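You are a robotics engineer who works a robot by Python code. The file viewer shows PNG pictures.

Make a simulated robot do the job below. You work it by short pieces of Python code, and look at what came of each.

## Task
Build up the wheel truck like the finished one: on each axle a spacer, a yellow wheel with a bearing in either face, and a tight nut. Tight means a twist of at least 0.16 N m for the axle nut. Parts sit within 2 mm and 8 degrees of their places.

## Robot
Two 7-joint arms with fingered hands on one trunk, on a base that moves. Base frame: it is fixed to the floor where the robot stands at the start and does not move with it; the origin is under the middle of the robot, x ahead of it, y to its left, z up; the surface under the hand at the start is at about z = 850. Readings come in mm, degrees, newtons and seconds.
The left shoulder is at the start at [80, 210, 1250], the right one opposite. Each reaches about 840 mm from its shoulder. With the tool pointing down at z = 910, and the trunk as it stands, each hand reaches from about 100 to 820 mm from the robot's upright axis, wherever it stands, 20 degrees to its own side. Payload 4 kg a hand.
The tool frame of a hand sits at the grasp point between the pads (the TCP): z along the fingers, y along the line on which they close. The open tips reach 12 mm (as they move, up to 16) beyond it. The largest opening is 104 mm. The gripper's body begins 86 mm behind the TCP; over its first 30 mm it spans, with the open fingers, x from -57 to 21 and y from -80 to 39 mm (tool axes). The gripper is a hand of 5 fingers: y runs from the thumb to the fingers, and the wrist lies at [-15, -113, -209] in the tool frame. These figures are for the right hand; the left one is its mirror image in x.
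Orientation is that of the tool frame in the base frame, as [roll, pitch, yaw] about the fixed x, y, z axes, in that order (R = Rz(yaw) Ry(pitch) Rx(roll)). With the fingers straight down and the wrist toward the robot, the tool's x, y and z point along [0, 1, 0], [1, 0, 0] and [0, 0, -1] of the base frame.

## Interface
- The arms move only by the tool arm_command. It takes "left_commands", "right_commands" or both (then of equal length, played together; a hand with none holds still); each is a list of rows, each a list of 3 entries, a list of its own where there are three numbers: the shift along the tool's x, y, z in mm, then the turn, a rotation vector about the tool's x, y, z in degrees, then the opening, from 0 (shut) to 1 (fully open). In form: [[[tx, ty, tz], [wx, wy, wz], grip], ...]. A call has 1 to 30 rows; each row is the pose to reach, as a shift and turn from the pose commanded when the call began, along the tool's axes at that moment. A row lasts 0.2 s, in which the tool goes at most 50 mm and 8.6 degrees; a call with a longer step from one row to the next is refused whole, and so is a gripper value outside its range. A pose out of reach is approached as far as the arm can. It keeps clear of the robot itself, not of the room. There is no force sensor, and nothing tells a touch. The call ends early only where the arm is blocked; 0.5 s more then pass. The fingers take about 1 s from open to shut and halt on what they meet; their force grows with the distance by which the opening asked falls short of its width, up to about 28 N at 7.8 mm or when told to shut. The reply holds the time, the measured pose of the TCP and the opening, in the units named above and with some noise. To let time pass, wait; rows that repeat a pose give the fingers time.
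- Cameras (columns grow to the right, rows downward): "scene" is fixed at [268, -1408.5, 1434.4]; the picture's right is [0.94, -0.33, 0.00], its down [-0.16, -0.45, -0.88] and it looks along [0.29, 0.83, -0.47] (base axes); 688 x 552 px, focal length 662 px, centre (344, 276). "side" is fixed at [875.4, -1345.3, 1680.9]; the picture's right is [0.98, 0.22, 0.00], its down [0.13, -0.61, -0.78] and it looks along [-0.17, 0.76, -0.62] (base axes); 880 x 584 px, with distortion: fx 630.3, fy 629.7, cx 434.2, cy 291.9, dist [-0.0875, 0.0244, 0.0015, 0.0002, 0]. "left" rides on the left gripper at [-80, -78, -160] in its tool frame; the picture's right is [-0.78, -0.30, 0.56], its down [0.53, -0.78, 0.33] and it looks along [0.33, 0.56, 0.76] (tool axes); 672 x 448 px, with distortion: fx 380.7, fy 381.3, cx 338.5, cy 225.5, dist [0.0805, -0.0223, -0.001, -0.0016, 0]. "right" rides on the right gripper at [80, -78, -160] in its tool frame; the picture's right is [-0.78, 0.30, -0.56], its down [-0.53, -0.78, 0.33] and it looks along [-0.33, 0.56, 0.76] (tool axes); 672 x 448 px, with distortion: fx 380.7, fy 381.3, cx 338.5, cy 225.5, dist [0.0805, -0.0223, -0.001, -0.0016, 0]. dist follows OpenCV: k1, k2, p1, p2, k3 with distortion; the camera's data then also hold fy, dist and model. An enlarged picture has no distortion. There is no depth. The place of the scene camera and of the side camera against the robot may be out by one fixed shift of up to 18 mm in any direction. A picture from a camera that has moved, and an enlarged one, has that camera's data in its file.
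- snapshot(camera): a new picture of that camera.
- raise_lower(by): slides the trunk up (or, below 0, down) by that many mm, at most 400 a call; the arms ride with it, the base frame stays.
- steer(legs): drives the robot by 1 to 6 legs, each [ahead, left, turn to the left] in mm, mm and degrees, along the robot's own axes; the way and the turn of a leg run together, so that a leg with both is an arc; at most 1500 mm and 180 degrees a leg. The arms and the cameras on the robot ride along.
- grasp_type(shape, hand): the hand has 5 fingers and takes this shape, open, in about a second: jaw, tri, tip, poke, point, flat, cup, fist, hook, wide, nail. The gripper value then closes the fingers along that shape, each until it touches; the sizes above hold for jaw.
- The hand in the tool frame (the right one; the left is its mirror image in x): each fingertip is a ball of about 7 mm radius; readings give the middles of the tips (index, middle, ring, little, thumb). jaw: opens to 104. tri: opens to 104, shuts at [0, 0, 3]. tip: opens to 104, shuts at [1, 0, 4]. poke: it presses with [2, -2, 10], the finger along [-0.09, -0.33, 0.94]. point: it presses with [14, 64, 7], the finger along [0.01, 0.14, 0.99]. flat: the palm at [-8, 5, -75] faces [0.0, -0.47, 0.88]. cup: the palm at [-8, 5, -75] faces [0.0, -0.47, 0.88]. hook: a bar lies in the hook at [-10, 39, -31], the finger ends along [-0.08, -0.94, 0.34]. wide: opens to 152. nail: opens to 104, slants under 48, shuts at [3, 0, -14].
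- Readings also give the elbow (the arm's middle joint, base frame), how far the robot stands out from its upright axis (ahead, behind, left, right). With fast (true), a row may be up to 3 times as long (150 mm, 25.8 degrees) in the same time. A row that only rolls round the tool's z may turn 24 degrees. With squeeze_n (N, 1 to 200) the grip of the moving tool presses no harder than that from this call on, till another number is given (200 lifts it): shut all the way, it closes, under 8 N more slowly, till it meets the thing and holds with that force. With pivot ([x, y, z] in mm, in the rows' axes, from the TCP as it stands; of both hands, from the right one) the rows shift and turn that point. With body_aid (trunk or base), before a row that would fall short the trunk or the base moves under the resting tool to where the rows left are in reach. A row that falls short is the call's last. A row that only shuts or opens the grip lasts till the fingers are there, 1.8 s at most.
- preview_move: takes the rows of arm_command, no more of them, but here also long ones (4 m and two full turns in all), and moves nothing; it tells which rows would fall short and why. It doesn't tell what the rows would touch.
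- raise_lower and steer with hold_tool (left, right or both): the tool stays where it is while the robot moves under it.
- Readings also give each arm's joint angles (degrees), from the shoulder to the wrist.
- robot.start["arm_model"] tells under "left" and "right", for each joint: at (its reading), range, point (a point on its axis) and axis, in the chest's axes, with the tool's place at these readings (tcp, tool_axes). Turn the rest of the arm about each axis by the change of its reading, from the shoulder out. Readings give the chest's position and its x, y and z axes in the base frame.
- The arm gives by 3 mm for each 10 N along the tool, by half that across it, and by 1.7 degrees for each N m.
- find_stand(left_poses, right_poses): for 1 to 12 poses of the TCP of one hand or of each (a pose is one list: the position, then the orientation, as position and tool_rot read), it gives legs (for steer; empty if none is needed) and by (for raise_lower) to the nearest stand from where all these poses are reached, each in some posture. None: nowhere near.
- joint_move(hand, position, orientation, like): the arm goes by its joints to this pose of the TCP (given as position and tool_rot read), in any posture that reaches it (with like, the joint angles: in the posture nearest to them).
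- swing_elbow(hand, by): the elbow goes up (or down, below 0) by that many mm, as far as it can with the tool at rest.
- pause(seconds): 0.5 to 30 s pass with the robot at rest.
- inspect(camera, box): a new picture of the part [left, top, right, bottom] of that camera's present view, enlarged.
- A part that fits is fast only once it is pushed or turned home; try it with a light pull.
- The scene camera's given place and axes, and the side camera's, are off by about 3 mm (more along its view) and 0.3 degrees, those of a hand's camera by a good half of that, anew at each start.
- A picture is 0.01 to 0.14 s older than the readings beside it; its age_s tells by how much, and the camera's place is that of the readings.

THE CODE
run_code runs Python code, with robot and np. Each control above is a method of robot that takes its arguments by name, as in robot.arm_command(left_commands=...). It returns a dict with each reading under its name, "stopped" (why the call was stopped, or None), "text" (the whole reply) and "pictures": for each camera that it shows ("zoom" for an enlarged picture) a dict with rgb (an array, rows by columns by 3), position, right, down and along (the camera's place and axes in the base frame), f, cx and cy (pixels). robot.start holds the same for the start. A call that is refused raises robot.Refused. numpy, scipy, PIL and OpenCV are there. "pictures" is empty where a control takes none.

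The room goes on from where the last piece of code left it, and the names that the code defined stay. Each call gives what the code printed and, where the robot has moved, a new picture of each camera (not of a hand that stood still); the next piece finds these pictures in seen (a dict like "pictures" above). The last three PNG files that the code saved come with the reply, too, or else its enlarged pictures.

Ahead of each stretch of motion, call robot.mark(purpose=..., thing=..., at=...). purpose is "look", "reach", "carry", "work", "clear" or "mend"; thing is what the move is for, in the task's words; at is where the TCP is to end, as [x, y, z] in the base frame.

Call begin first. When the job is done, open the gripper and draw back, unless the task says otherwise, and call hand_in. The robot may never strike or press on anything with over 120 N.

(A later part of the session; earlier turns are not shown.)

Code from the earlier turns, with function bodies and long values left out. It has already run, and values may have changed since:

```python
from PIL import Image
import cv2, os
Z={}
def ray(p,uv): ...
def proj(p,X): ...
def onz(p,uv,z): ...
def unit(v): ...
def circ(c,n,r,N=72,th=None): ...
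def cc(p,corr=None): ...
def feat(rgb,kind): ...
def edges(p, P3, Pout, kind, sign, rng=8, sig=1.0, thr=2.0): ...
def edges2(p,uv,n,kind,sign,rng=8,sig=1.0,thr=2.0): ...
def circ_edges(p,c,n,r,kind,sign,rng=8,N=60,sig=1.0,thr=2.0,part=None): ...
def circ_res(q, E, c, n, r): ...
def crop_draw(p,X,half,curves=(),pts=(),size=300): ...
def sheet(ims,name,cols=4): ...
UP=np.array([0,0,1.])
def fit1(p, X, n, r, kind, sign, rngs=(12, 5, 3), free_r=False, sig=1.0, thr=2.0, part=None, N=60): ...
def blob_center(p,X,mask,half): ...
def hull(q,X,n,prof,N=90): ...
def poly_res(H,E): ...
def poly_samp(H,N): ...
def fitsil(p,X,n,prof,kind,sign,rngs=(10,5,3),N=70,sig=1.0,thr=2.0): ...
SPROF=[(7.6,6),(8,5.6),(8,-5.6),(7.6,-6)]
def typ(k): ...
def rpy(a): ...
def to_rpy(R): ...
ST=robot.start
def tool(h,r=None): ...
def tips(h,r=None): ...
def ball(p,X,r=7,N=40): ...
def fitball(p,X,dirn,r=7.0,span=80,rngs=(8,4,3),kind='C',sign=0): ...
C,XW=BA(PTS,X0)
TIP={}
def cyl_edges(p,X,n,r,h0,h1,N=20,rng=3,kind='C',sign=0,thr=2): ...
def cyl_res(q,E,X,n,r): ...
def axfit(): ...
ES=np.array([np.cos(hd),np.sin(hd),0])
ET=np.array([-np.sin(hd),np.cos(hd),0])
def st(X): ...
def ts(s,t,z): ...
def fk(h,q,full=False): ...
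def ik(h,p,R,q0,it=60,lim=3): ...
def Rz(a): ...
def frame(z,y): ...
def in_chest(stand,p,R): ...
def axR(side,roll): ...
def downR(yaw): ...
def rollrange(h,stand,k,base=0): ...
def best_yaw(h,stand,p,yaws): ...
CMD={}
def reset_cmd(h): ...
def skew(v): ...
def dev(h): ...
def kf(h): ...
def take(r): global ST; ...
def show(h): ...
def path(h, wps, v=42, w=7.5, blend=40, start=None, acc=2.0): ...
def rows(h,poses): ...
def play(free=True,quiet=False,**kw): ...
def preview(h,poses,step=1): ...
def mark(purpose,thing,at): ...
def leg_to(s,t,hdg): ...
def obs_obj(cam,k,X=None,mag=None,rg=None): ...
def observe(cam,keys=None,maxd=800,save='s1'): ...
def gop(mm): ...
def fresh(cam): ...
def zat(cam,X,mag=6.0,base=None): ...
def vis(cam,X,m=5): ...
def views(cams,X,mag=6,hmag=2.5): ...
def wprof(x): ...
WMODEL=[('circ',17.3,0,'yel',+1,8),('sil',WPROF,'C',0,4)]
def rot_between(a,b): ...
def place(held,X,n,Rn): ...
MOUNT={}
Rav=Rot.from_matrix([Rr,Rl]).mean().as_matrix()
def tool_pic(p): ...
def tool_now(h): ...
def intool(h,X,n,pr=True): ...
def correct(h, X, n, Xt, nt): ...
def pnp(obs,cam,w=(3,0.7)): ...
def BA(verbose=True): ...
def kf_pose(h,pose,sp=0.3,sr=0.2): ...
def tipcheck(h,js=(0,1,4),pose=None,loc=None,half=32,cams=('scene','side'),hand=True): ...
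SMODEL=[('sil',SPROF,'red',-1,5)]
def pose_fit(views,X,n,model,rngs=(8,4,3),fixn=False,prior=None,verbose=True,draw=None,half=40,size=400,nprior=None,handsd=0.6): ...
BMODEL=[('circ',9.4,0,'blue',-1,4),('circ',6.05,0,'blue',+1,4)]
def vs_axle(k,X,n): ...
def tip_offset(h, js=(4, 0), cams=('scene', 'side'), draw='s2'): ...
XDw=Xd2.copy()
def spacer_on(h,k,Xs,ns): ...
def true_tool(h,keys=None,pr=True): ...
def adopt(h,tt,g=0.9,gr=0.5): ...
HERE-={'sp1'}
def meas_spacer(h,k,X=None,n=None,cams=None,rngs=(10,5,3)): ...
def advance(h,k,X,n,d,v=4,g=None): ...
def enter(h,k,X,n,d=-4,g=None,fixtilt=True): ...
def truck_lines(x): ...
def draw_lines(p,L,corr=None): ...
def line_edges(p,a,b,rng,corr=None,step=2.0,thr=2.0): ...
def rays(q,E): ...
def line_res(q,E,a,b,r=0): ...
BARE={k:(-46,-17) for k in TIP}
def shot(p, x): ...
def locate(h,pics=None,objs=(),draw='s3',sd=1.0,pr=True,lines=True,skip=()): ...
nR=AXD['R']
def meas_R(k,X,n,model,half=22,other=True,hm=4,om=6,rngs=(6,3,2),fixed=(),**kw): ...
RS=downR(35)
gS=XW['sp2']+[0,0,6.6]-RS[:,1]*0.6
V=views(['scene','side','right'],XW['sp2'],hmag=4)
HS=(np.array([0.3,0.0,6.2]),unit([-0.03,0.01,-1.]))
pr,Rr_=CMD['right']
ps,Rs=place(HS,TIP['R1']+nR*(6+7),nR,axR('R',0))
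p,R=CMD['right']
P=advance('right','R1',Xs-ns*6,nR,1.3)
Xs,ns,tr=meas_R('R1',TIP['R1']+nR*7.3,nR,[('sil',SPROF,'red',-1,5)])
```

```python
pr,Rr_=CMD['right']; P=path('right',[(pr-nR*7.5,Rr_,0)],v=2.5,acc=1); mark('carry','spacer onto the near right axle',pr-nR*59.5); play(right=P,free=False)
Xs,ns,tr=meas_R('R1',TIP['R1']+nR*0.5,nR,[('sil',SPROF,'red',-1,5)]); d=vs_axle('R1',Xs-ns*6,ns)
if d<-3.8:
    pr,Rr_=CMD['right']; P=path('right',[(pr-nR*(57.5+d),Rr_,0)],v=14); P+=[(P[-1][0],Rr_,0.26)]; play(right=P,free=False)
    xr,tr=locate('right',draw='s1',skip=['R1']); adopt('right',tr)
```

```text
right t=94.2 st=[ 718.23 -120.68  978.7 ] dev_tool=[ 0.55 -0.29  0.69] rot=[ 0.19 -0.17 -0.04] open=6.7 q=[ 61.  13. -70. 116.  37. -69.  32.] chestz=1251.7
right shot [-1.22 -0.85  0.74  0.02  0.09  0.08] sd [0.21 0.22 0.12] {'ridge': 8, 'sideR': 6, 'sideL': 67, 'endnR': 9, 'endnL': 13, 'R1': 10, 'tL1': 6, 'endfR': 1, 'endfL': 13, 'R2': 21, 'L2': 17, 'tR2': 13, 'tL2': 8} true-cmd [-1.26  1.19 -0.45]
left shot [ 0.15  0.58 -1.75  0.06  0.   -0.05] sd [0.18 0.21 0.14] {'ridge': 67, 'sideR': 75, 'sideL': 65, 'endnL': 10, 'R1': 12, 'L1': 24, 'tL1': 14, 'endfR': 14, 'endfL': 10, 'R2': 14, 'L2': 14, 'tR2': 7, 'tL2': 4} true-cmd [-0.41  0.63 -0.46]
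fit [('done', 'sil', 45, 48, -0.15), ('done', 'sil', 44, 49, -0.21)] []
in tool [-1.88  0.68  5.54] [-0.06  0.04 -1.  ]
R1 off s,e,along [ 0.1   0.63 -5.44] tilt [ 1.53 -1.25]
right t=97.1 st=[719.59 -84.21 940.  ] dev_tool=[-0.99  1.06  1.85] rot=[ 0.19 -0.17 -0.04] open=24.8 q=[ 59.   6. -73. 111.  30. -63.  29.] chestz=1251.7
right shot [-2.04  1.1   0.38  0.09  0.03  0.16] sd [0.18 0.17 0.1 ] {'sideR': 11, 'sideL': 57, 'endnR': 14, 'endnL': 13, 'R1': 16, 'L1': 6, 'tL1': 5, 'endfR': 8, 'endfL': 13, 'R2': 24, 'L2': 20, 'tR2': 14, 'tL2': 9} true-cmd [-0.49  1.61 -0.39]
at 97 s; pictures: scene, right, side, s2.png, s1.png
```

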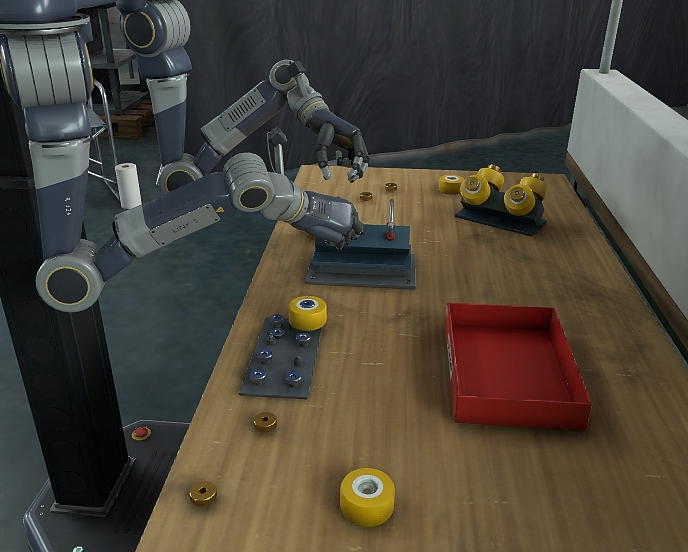

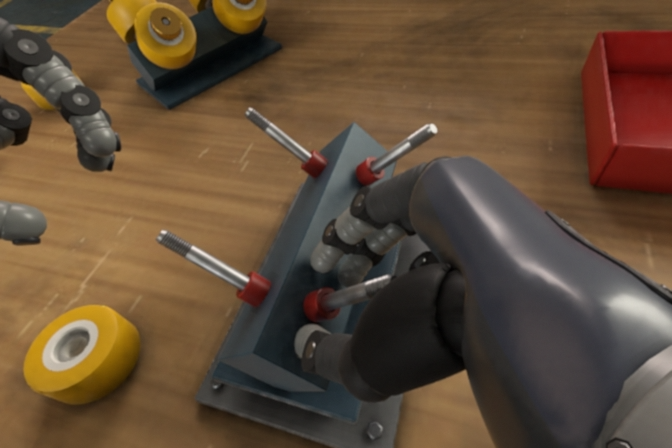

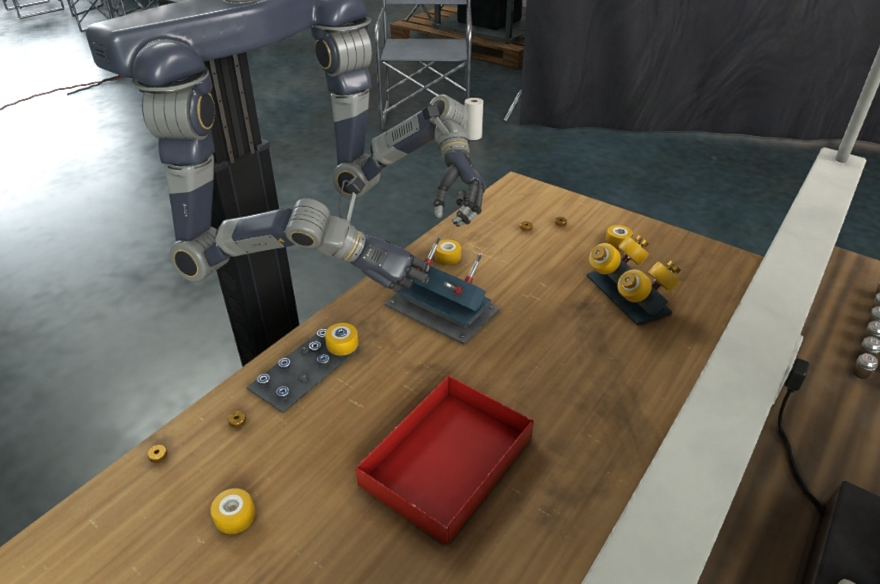

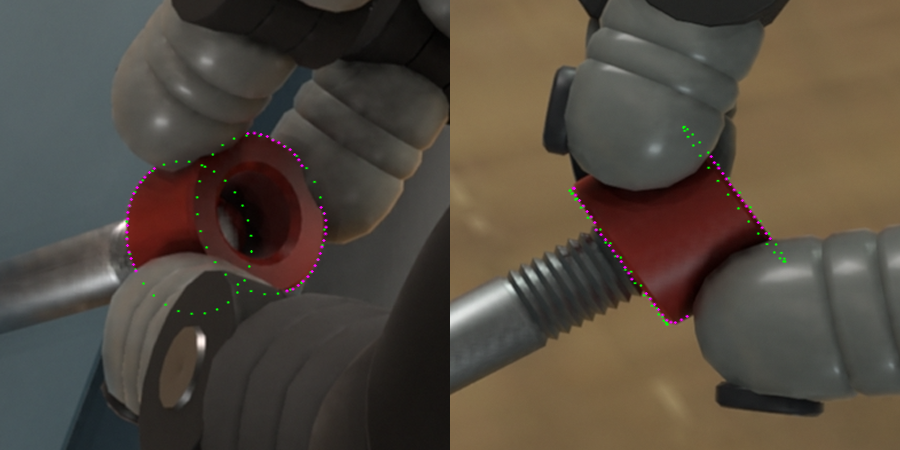

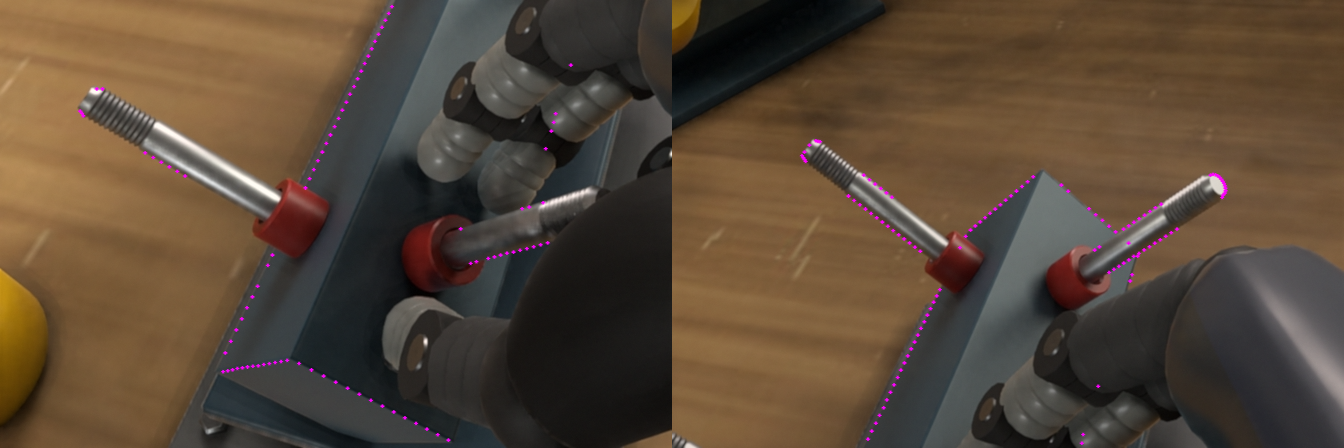

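```python
BARE['R1']=(-44,-17)
Xd,nd2=pose_fit(views(['scene','side'],XDw),XDw,UP,WMODEL,rngs=(5,3)); print(st(Xd),np.degrees(st(nd2)[:2]))
Xb,nb=pose_fit(views(['scene','side'],XDw),Xd+[0,0,2],UP,BMODEL,rngs=(5,3)); print(st(Xb-Xd),np.degrees(st(nb)[:2]))
pr,Rr_=CMD['right']; RW=downR(0); gW=Xd+[0,0,-8]-RW[:,1]*0.8
P=path('right',[(pr+nR*105,Rr_,0.40),(gW+[0,0,85]+ET*10,RW,0.76),(gW+[0,0,30],RW,0.76)],blend=[30,40])
print(np.array([st(a[0]) for a in P]))
mark('reach','yellow wheel with both bearings',P[-1][0]); play(right=P)
tr=true_tool('right',['b0','b2','b3','b4']); adopt('right',tr)
Image.new('RGB',(8,8)).save('z.png')
```

```text
fit [('scene', 'circ', 60, 60, -0.05), ('scene', 'sil', 90, 90, -0.08), ('side', 'circ', 60, 60, -0.06), ('side', 'sil', 88, 89, -0.06)] []
[ 693.32 -273.34  897.51] [-0.15  0.32]
fit [('scene', 'circ', 60, 60, -0.01), ('scene', 'circ', 60, 60, 0.03), ('side', 'circ', 60, 60, -0.09), ('side', 'circ', 60, 60, 0.12)] []
[0.33 0.02 2.1 ] [-0.03 -0.08]
[[ 718.07  -90.18  948.55]
 [ 718.07 -110.84  969.21]
 [ 718.03 -139.51  997.65]
 [ 714.58 -170.39 1008.65]
 [ 710.31 -189.68 1003.33]
 [ 706.04 -207.37  996.41]
 [ 701.77 -225.06  989.49]
 [ 697.5  -243.18  980.16]
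 [ 693.36 -263.3   956.94]
 [ 692.52 -271.6   929.09]
 [ 692.52 -273.34  919.51]]
right t=99.9 st=[ 692.83 -275.31  920.5 ] dev_tool=[-1.96  0.31 -1.  ] rot=[-0.2   0.2   0.18] open=77.6 q=[ 81.  25. -94. 121.  13. -82.  23.] chestz=1251.7
b0 [ 0.5  -0.71  0.26]; 
right true-cmd [-0.54  0.22 -0.21] [-0.14  0.1   0.15] true-read [-0.74  1.55 -0.82] sd [0.33 0.45 0.83] 1
at 100 s; pictures: scene, right, side, z.png
```

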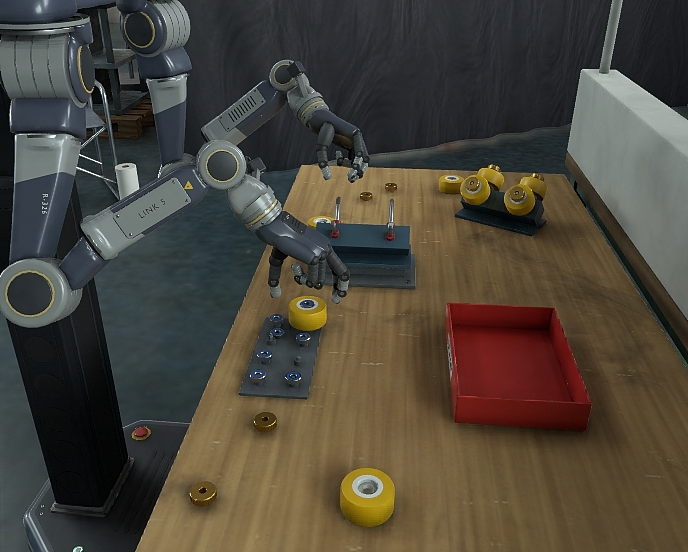

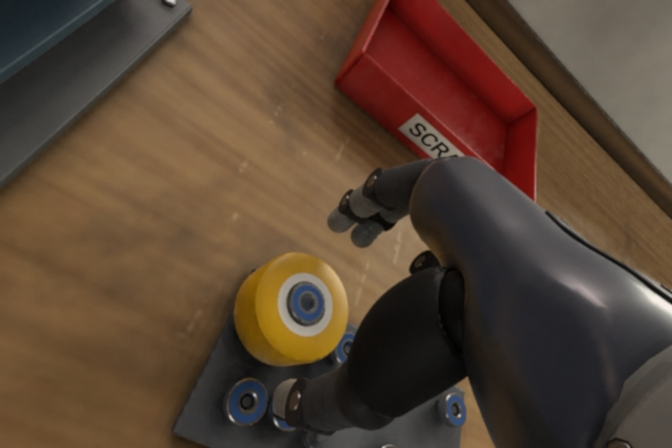

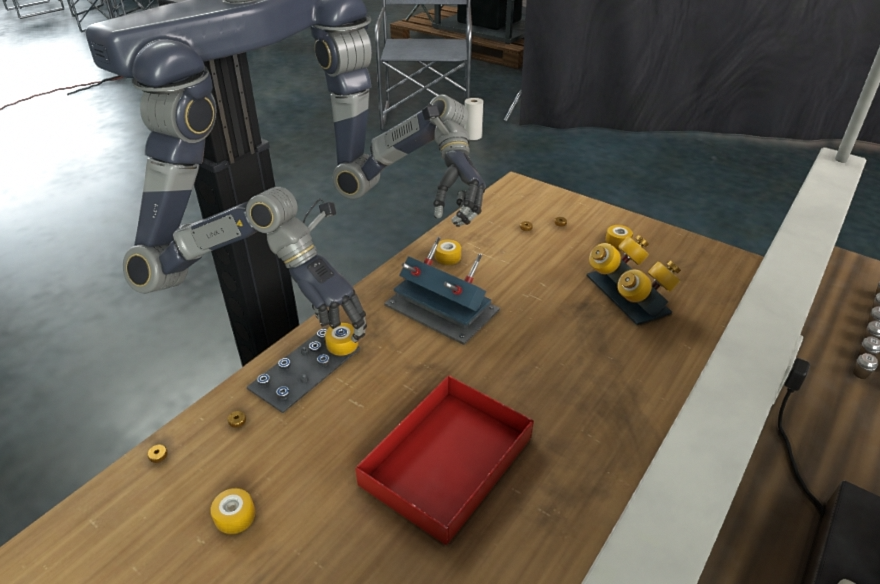

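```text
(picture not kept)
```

```python
mark('reach','yellow wheel with both bearings',gW)
play(right=path('right',[(gW,RW,0.68)],v=14),free=False); play(right=[(gW,RW,0.0)],squeeze_n=15,free=False)
mark('work','light pull: lift the wheel off the post',gW+[0,0,30])
play(right=path('right',[(gW+[0,0,30],RW,0)],v=10),free=False); print(ST['right_fingertips'])
X=Xd+[0,0,30]; V=views(['scene','side','right'],X-[0,0,25])
Xw,nw=pose_fit(V,X,UP,WMODEL,draw='s1',half=50,size=450,handsd=1.2); p,R=CMD['right']; HW=(R.T@(Xw-p),R.T@nw); print(HW)
```

```text
right t=101.1 st=[ 694.23 -275.01  889.1 ] dev_tool=[-1.66  1.71  0.41] rot=[-0.2   0.2   0.18] open=71.1 q=[  88.   24. -103.  118.   11.  -75.   23.] chestz=1251.7
right t=102.6 st=[ 694.14 -274.82  889.3 ] dev_tool=[-1.47  1.63  0.21] rot=[-0.3   0.2   0.18] open=51.3 q=[  88.   24. -103.  118.   11.  -76.   23.] chestz=1251.7
right t=104.0 st=[ 695.39 -272.73  918.6 ] dev_tool=[0.62 2.87 0.93] rot=[-0.3   0.2   0.18] open=50.7 q=[ 80.  25. -93. 121.  12. -82.  23.] chestz=1251.7
[[8.0, 33.0, 4.3], [-8.5, 33.2, 3.6], [-24.9, -5.2, -64.5], [-36.7, -6.4, -71.5], [0.2, -35.2, 3.7]]
fit [('scene', 'circ', 42, 43, -0.11), ('scene', 'sil', 66, 78, -0.16), ('side', 'circ', 30, 30, -0.05), ('side', 'sil', 41, 51, -0.22), ('right', 'circ', 60, 60, -0.18), ('right', 'sil', 55, 60, -0.05)] [[0.25 0.26 1.21]]
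(array([ 1.23,  0.86, -7.39]), array([ 0.,  0., -1.]))
at 104 s; pictures: scene, right, side, s1.png
```

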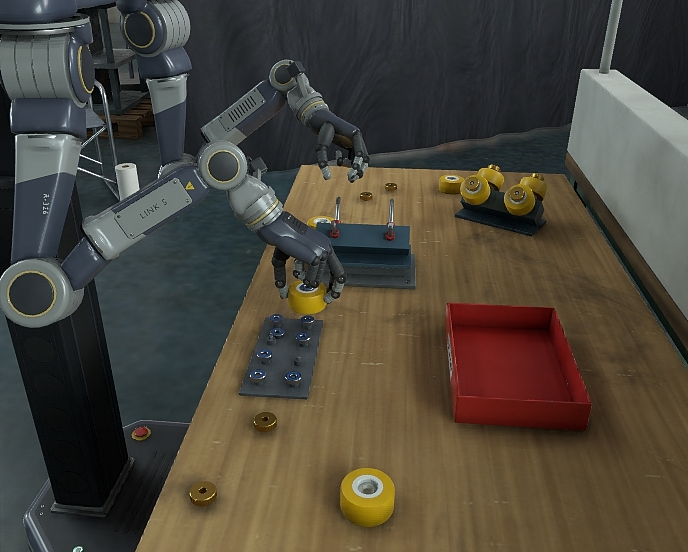

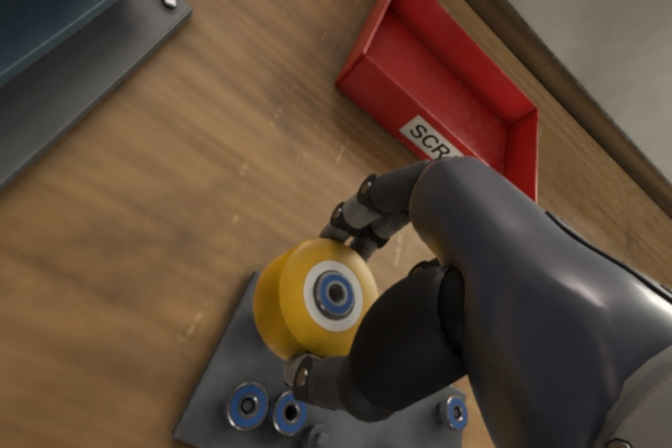

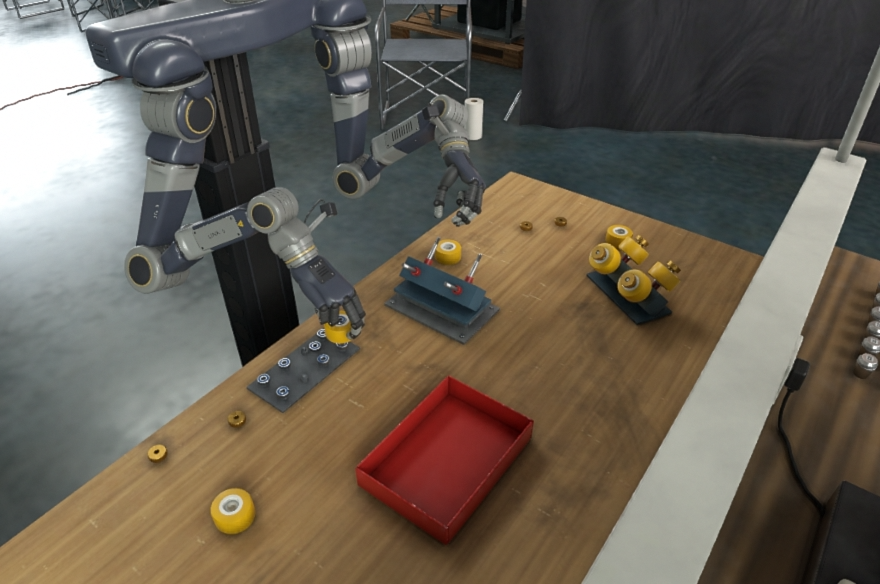

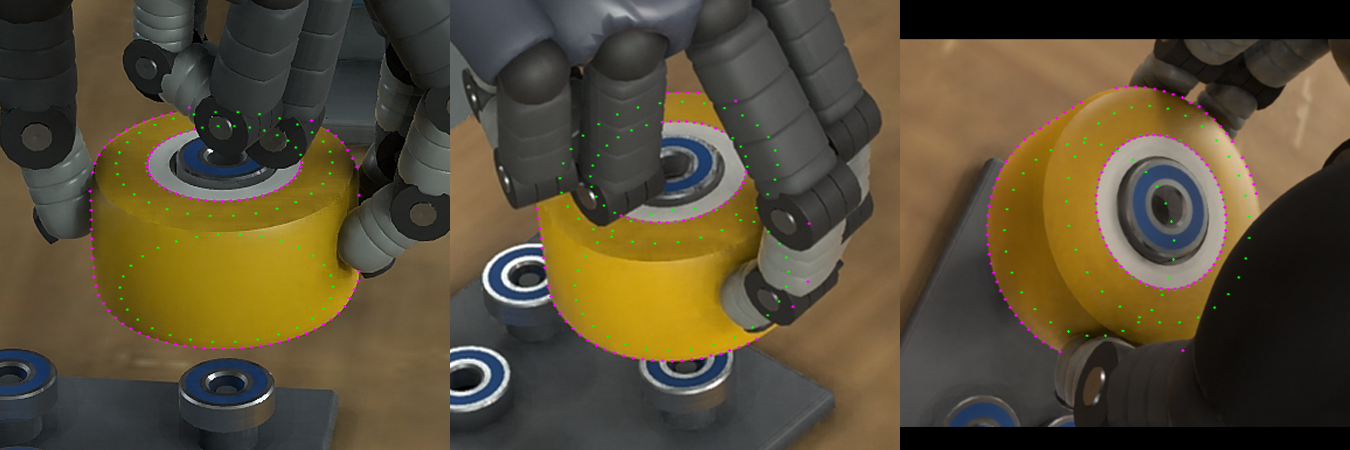

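```python
Xb1,nb=pose_fit(V[:2],XW['b1'],UP,BMODEL,rngs=(6,3),fixn=True,prior=np.array([0,0,3.])); print('bearing moved',st(Xb1-XW['b1']))
Xt,nt=pose_fit(V,Xw+nw*2,nw,BMODEL,rngs=(5,3),handsd=1.2); print('top bearing vs wheel',st(Xt-Xw),np.degrees(st(nt-nw)[:2]))
p1,R1=correct('right',Xw-nw*32,nw,Xb1+[0,0,3.5],UP)
mark('work','press the wheel onto the bearing again',p1)
play(right=path('right',[(p1,R1,0)],v=5),squeeze_n=200,free=False)
def meas_wheel_post(h,Xb,X,draw='s1'):
    V=views(['scene','side',h],X-[0,0,20]); Xw,nw=pose_fit(V,X,UP,WMODEL,draw=draw,half=45,handsd=1.2)
    print('bottom vs bearing',st(Xw-nw*32-Xb),np.degrees(st(nw)[:2])); return Xw,nw
Xw,nw=meas_wheel_post('right',Xb1,Xb1+[0,0,35.5])
```

```text
fit [('scene', 'circ', 60, 60, 0.02), ('scene', 'circ', 60, 60, 0.08), ('side', 'circ', 32, 32, -0.17), ('side', 'circ', 32, 32, 0.2)] []
bearing moved [-0.04  0.65  0.  ]
fit [('scene', 'circ', 33, 34, -0.06), ('scene', 'circ', 35, 35, 0.05), ('side', 'circ', 34, 34, -0.12), ('side', 'circ', 36, 36, 0.09), ('right', 'circ', 60, 60, -0.03), ('right', 'circ', 60, 60, 0.17)] [[ 0.35 -0.71  0.67]]
top bearing vs wheel [0.2  0.51 1.81] [ 0.02 -0.27]
right t=105.4 st=[ 693.18 -275.37  899.1 ] dev_tool=[-0.6   0.96 -0.33] rot=[-0.12 -0.06  0.18] open=46.0 q=[  87.   24. -100.  119.   11.  -78.   22.] chestz=1251.7
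fit [('scene', 'circ', 40, 42, -0.1), ('scene', 'sil', 59, 76, -0.15), ('side', 'circ', 27, 27, -0.1), ('side', 'sil', 43, 47, -0.18), ('right', 'circ', 60, 60, -0.2), ('right', 'sil', 57, 61, -0.08)] [[-0.37  0.6   0.69]]
bottom vs bearing [-1.24 -0.79  4.06] [-0.26  0.56]
at 105 s; pictures: scene, right, side, s1.png
```

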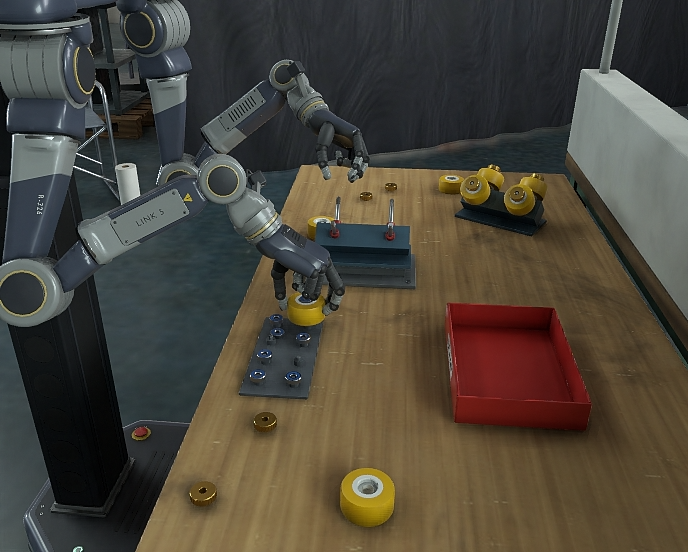

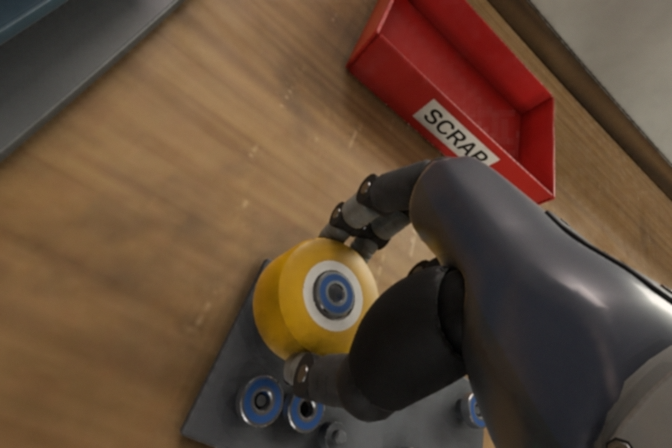

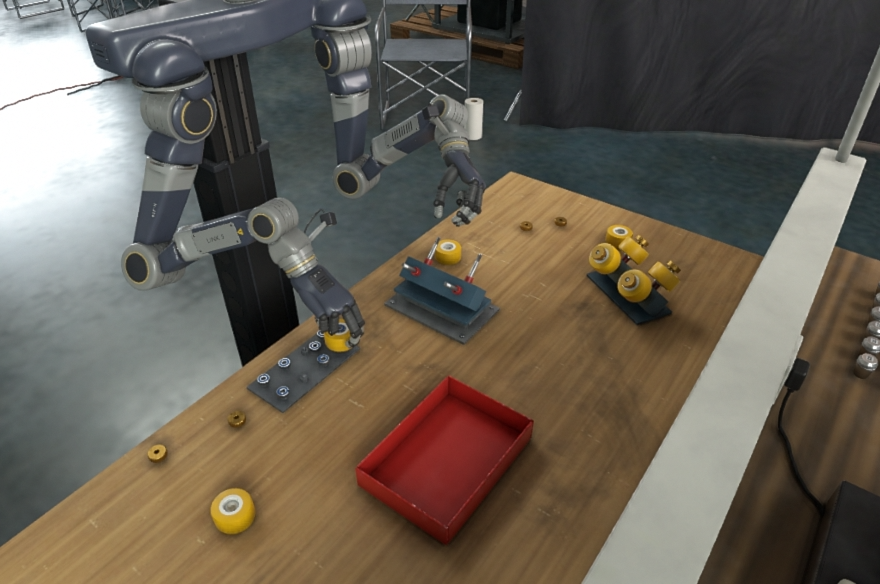

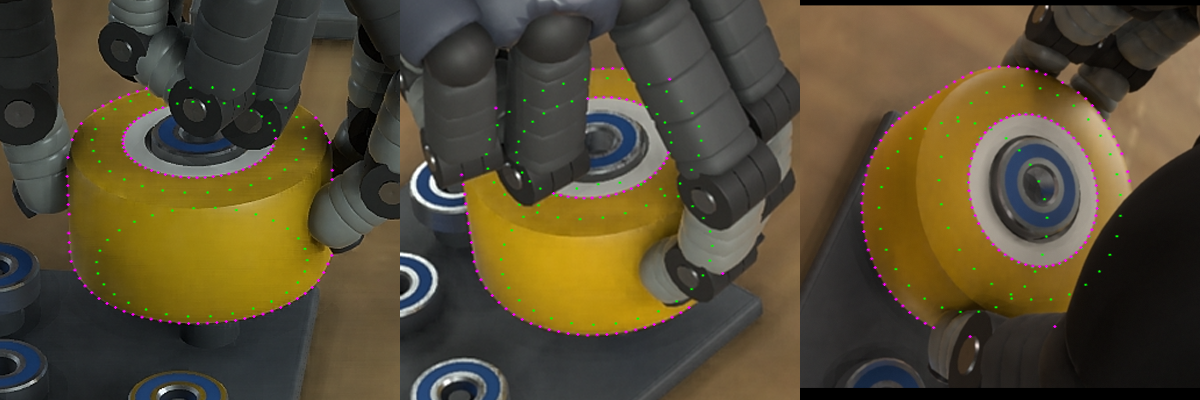

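```python
p1,R1=correct('right',Xw-nw*32,nw,Xb1+[0,0,2],UP)
P=[(p1,R1,0)]; P+=path('right',[(p1-[0,0,7+16],R1,0)],v=3,start=P[-1],acc=1); P+=[P[-1]]*2
mark('work','press the wheel onto the bearing again',P[-1][0]); play(right=P,free=False); print(ST['right_fingertips'])
Xw,nw=meas_wheel_post('right',Xb1,Xb1+[0,0,27])
```

```text
right t=107.9 st=[ 693.54 -275.43  886.8 ] dev_tool=[ -1.05   0.11 -13.12] rot=[-0.79 -0.12  0.18] open=46.1 q=[  90.   24. -103.  117.   11.  -74.   23.] chestz=1252.5
[[10.3, 33.0, 3.9], [-9.1, 32.4, 2.6], [-24.9, -4.5, -64.1], [-36.7, -6.4, -71.5], [0.2, -33.3, 2.9]]
fit [('scene', 'circ', 35, 38, -0.11), ('scene', 'sil', 63, 71, -0.16), ('side', 'circ', 24, 24, -0.08), ('side', 'sil', 36, 50, -0.16), ('right', 'circ', 60, 60, -0.15), ('right', 'sil', 57, 59, -0.03)] [[0.66 0.5  1.17]]
bottom vs bearing [ 0.47 -0.7  -4.96] [ 0.02 -0.1 ]
at 108 s; pictures: scene, right, side, s1.png
```

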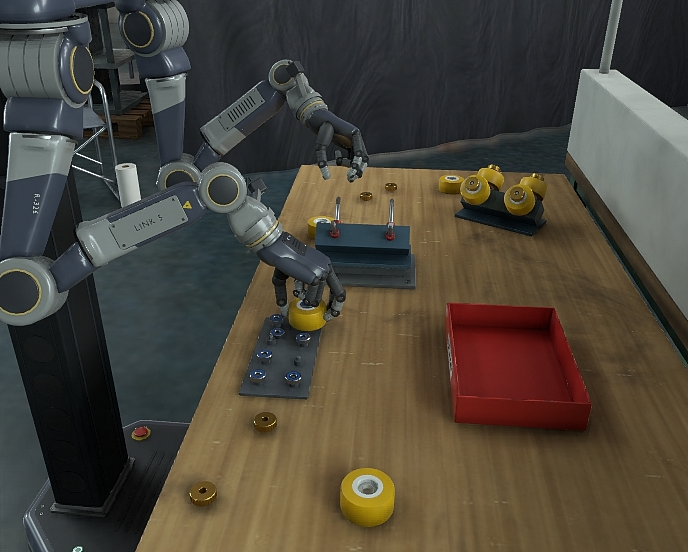

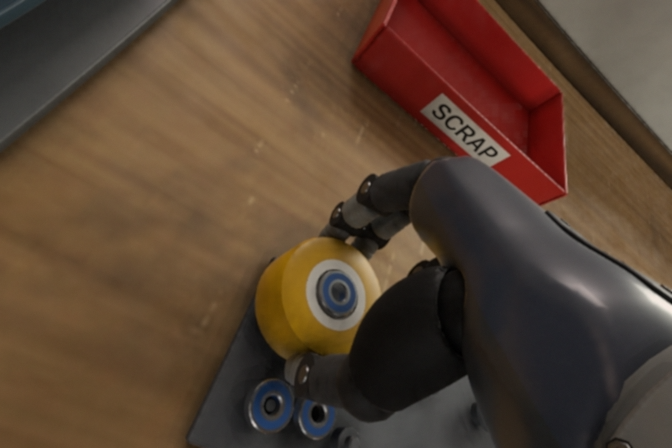

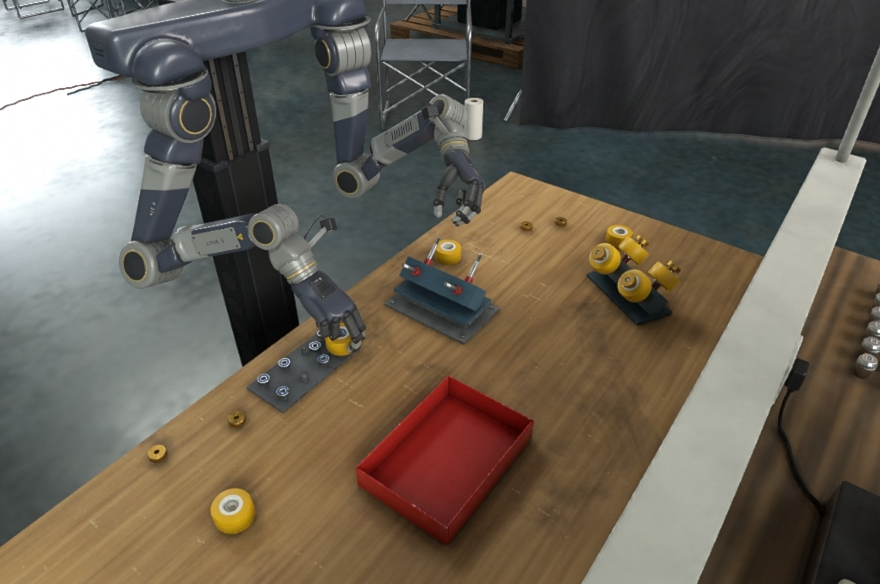

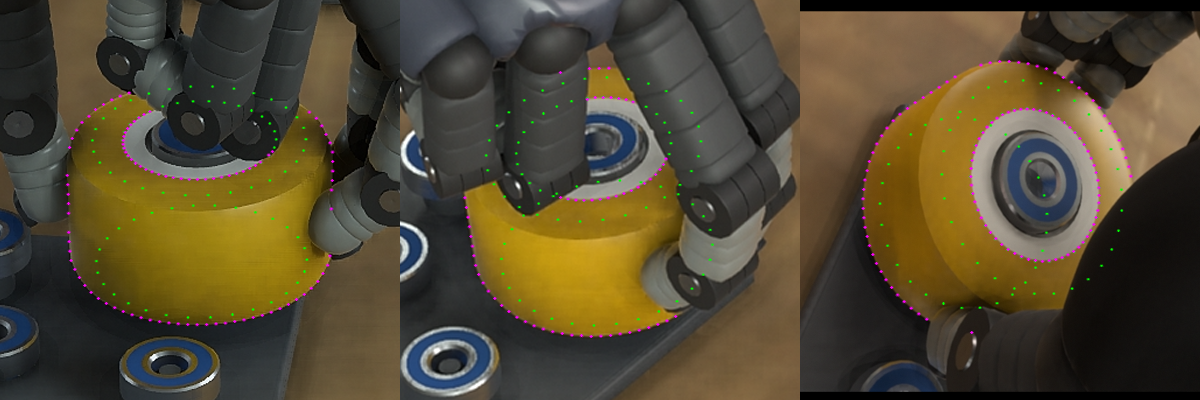

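```python
pr,Rr_=CMD['right']
P=path('right',[(pr+[0,0,13+20],Rr_,0)],v=4)
mark('work','light pull: lift the wheel off the post',P[-1][0]); play(right=P,free=False)
Xw,nw=meas_wheel_post('right',Xb1,Xb1+[0,0,47])
sheet([crop_draw(p,Xb1+[0,0,8],30*p['f']/((Xb1-p['position'])@p['along']),[],[],450) for p in views(['scene','side'],Xb1)],'s2',2)
```

```text
right t=110.2 st=[ 693.39 -274.61  907.1 ] dev_tool=[-0.4  -0.18 -0.41] rot=[ 0.01 -0.22  0.18] open=45.2 q=[ 84.  24. -96. 119.  12. -80.  22.] chestz=1252.0
fit [('scene', 'circ', 39, 41, -0.1), ('scene', 'sil', 57, 73, -0.16), ('side', 'circ', 24, 25, -0.06), ('side', 'sil', 40, 51, -0.2), ('right', 'circ', 60, 60, -0.17), ('right', 'sil', 59, 61, -0.04)] [[1.72 0.2  0.55]]
bottom vs bearing [-1.14  0.07 12.43] [ 0.67 -0.27]
at 110 s; pictures: scene, right, side, s1.png, s2.png
```

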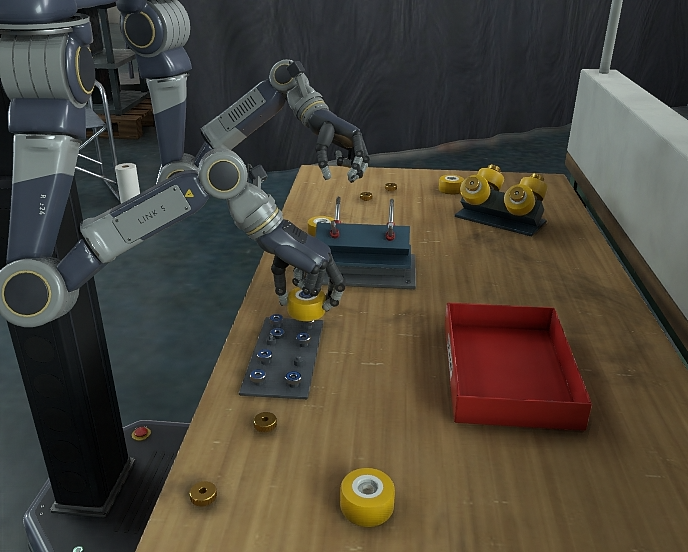

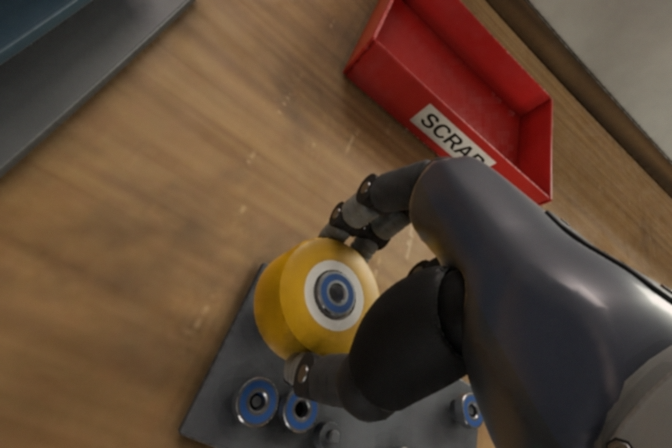

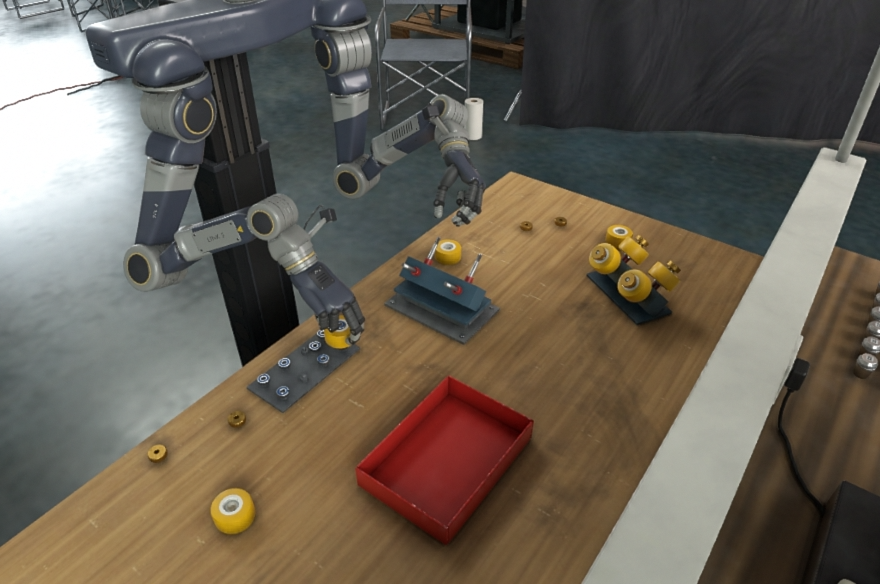

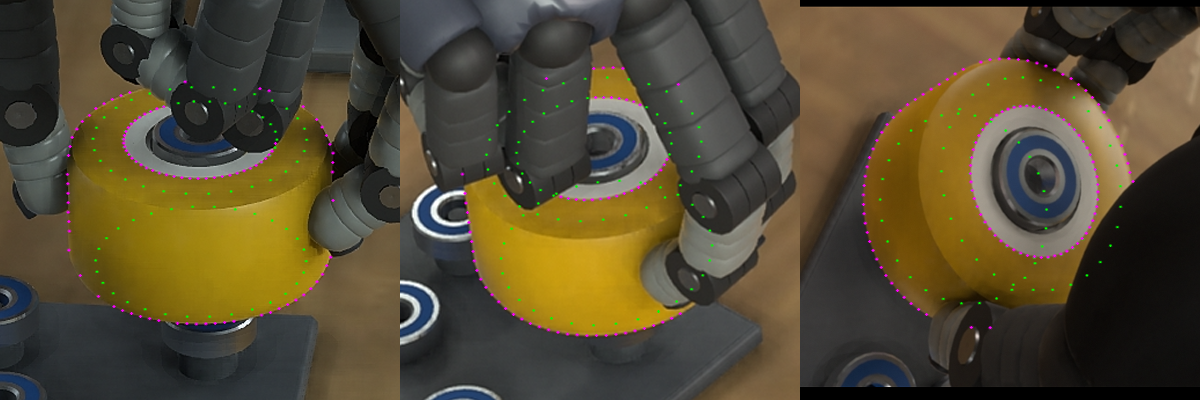

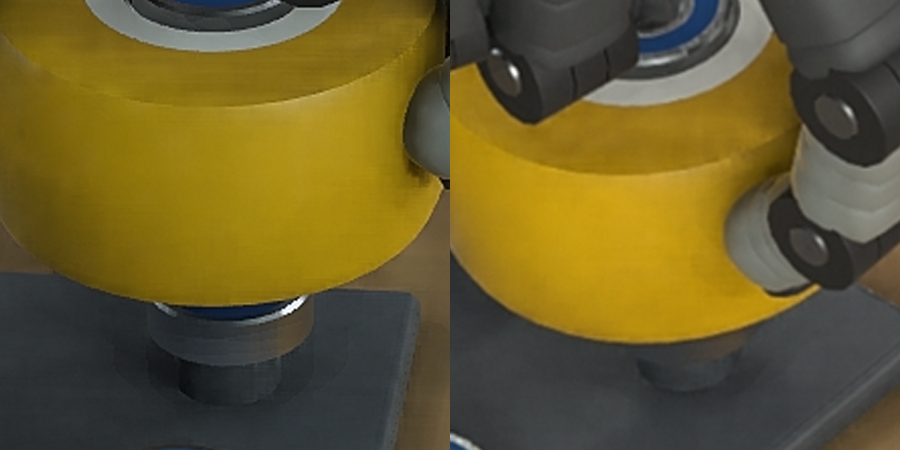

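```python
def conc(h,Xw,nw,pr=True):
    # offset of the upper bearing in the wheel, from the hand camera alone
    p=zat(h,Xw,6); q=cc(p); s=q['f']/np.linalg.norm(Xw-q['position'])
    F=fit1(p,Xw,nw,17.15,'yel',+1,(25,8,4),True); X0=F['X']
    G=fit1(p,X0+nw*2,nw,9.38,'blue',-1,(12,5,3),True); o,d=ray(q,proj(q,G['X'])); Y=o+d*((X0+nw*2-o)@nw)/(d@nw)
    R=CMD[h][1]; off=R.T@(Y-X0); print('upper bearing offset in tool',off,'r',round(F['r'],2),round(G['r'],2),F['n'],G['n'],round(F['rms'],2),round(G['rms'],2)); return off
conc('right',Xw,nw)
p0=V[2]; 
for tag,p in(('earlier',V[2]),):
    q=cc(p); X=Xd+[0,0,30]; F=fit1(p,X,UP,17.15,'yel',+1,(20,8,4),True); G=fit1(p,F['X']+UP*2,UP,9.38,'blue',-1,(8,5,3),True); print(tag,CMD['right'][1].T@(onz(q,proj(q,G['X']),F['X'][2]+2)-F['X']))
p=Z['d1']; im=cv2.warpAffine(p['rgb'],cv2.getRotationMatrix2D((500,330),40.3,1.0)*np.array([[2.4],[2.4]])-np.array([[0,0,700],[0,0,340]]),(1000,900),flags=cv2.INTER_CUBIC); Image.fromarray(im).save('s2.png')
```

```text
upper bearing offset in tool [ 0.09  0.33 -2.  ] r 17.04 9.34 53 60 0.22 0.17
earlier [ 0.1   0.31 -2.  ]
at 110 s; pictures: s2.png
```

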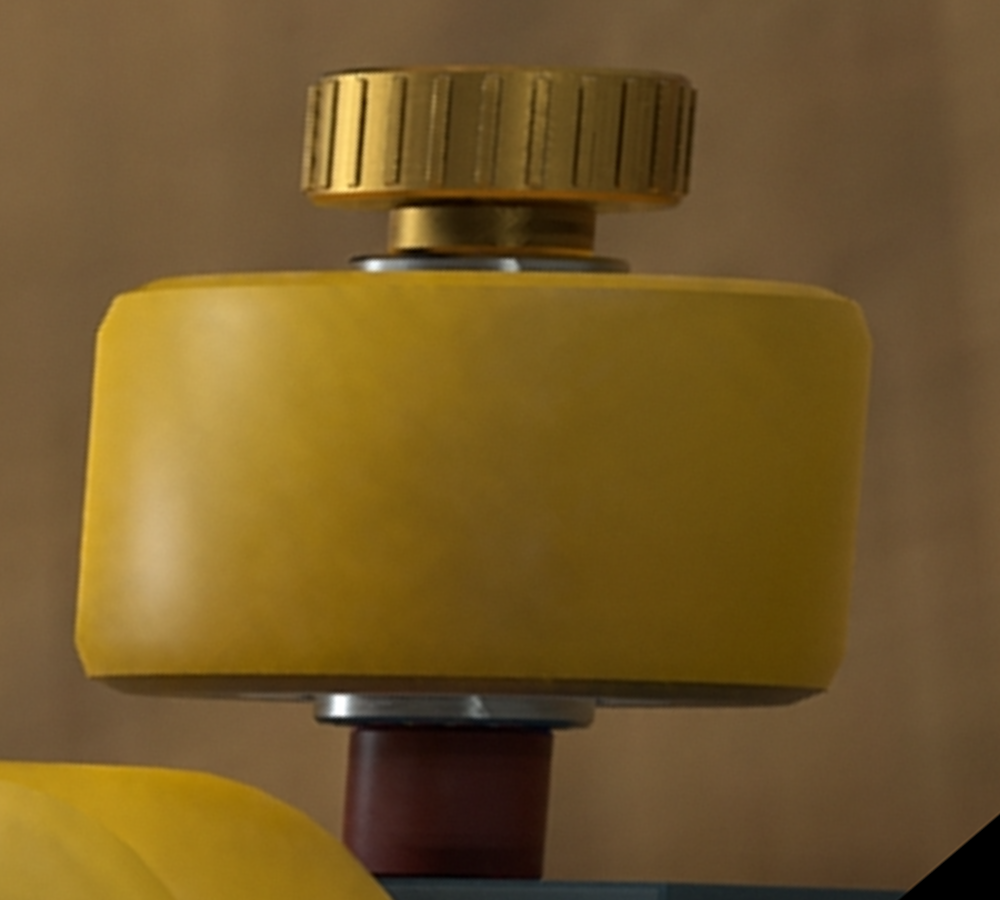

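```python
p1,R1=correct('right',Xw-nw*32,nw,Xb1+[0,0,3],UP)
P=path('right',[(p1,R1,0),(p1-[0,0,8.3],R1,0)],v=4,blend=2); P+=[(P[-1][0],R1,0.74)]
mark('mend','set the wheel back on the post',P[-1][0]); play(right=P,free=False)
pr,Rr_=CMD['right']; RB=downR(-10); gB=XW['b7']+[0,0,1.8]-RB[:,1]*0.8
P=path('right',[(pr+[0,0,52],Rr_,0.74),(gB+[0,0,62]+ET*12,RB,0.36),(gB+[0,0,24],RB,0.34)],blend=[24,30],v=34)
print(np.array([st(a[0]) for a in P]))
mark('reach','bearing',P[-1][0]); play(right=P)
tr=true_tool('right',['b7','b4','b3','b2','b0','b6']); adopt('right',tr)
Xd,nd2=pose_fit(views(['scene','side'],XDw),XDw,UP,WMODEL,rngs=(6,3),draw='s1'); print(st(Xd),np.degrees(st(nd2)[:2]))
```

```text
right t=113.0 st=[ 695.62 -273.72  890.3 ] dev_tool=[ 0.47  1.19 -1.31] rot=[0.28 0.15 0.19] open=76.3 q=[  88.   24. -102.  117.   11.  -76.   22.] chestz=1252.0
[[ 694.44 -274.17  898.07]
 [ 694.42 -275.09  925.23]
 [ 694.04 -303.19  939.61]
 [ 693.55 -338.31  937.95]
 [ 693.07 -373.43  936.29]
 [ 692.64 -406.84  927.67]
 [ 692.54 -421.34  905.13]
 [ 692.54 -424.08  896.46]]
right t=115.1 st=[ 693.74 -424.57  896.2 ] dev_tool=[-0.28  1.27  0.27] rot=[-0.2   0.2  -0.12] open=31.4 q=[ 99.  27. -86. 111.  25. -74.   6.] chestz=1251.6
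b3 [ 0.66 -0.64  0.27]; b4 [ 0.4  -0.64  0.13]; b6 [ 0.35 -0.69  0.27]; b7 [ 0.4  -0.78  0.49]; 
right true-cmd [-0.34 -0.25 -0.61] [-0.11  0.07 -0.12] true-read [-0.87  0.05 -0.52] sd [0.23 0.23 0.12] 4
fit [('scene', 'circ', 15, 15, -0.11), ('scene', 'sil', 33, 36, -0.06), ('side', 'circ', 60, 60, -0.05), ('side', 'sil', 88, 88, -0.05)] []
[ 693.38 -273.09  897.53] [-0.25  0.38]
at 115 s; pictures: scene, right, side, s1.png
```

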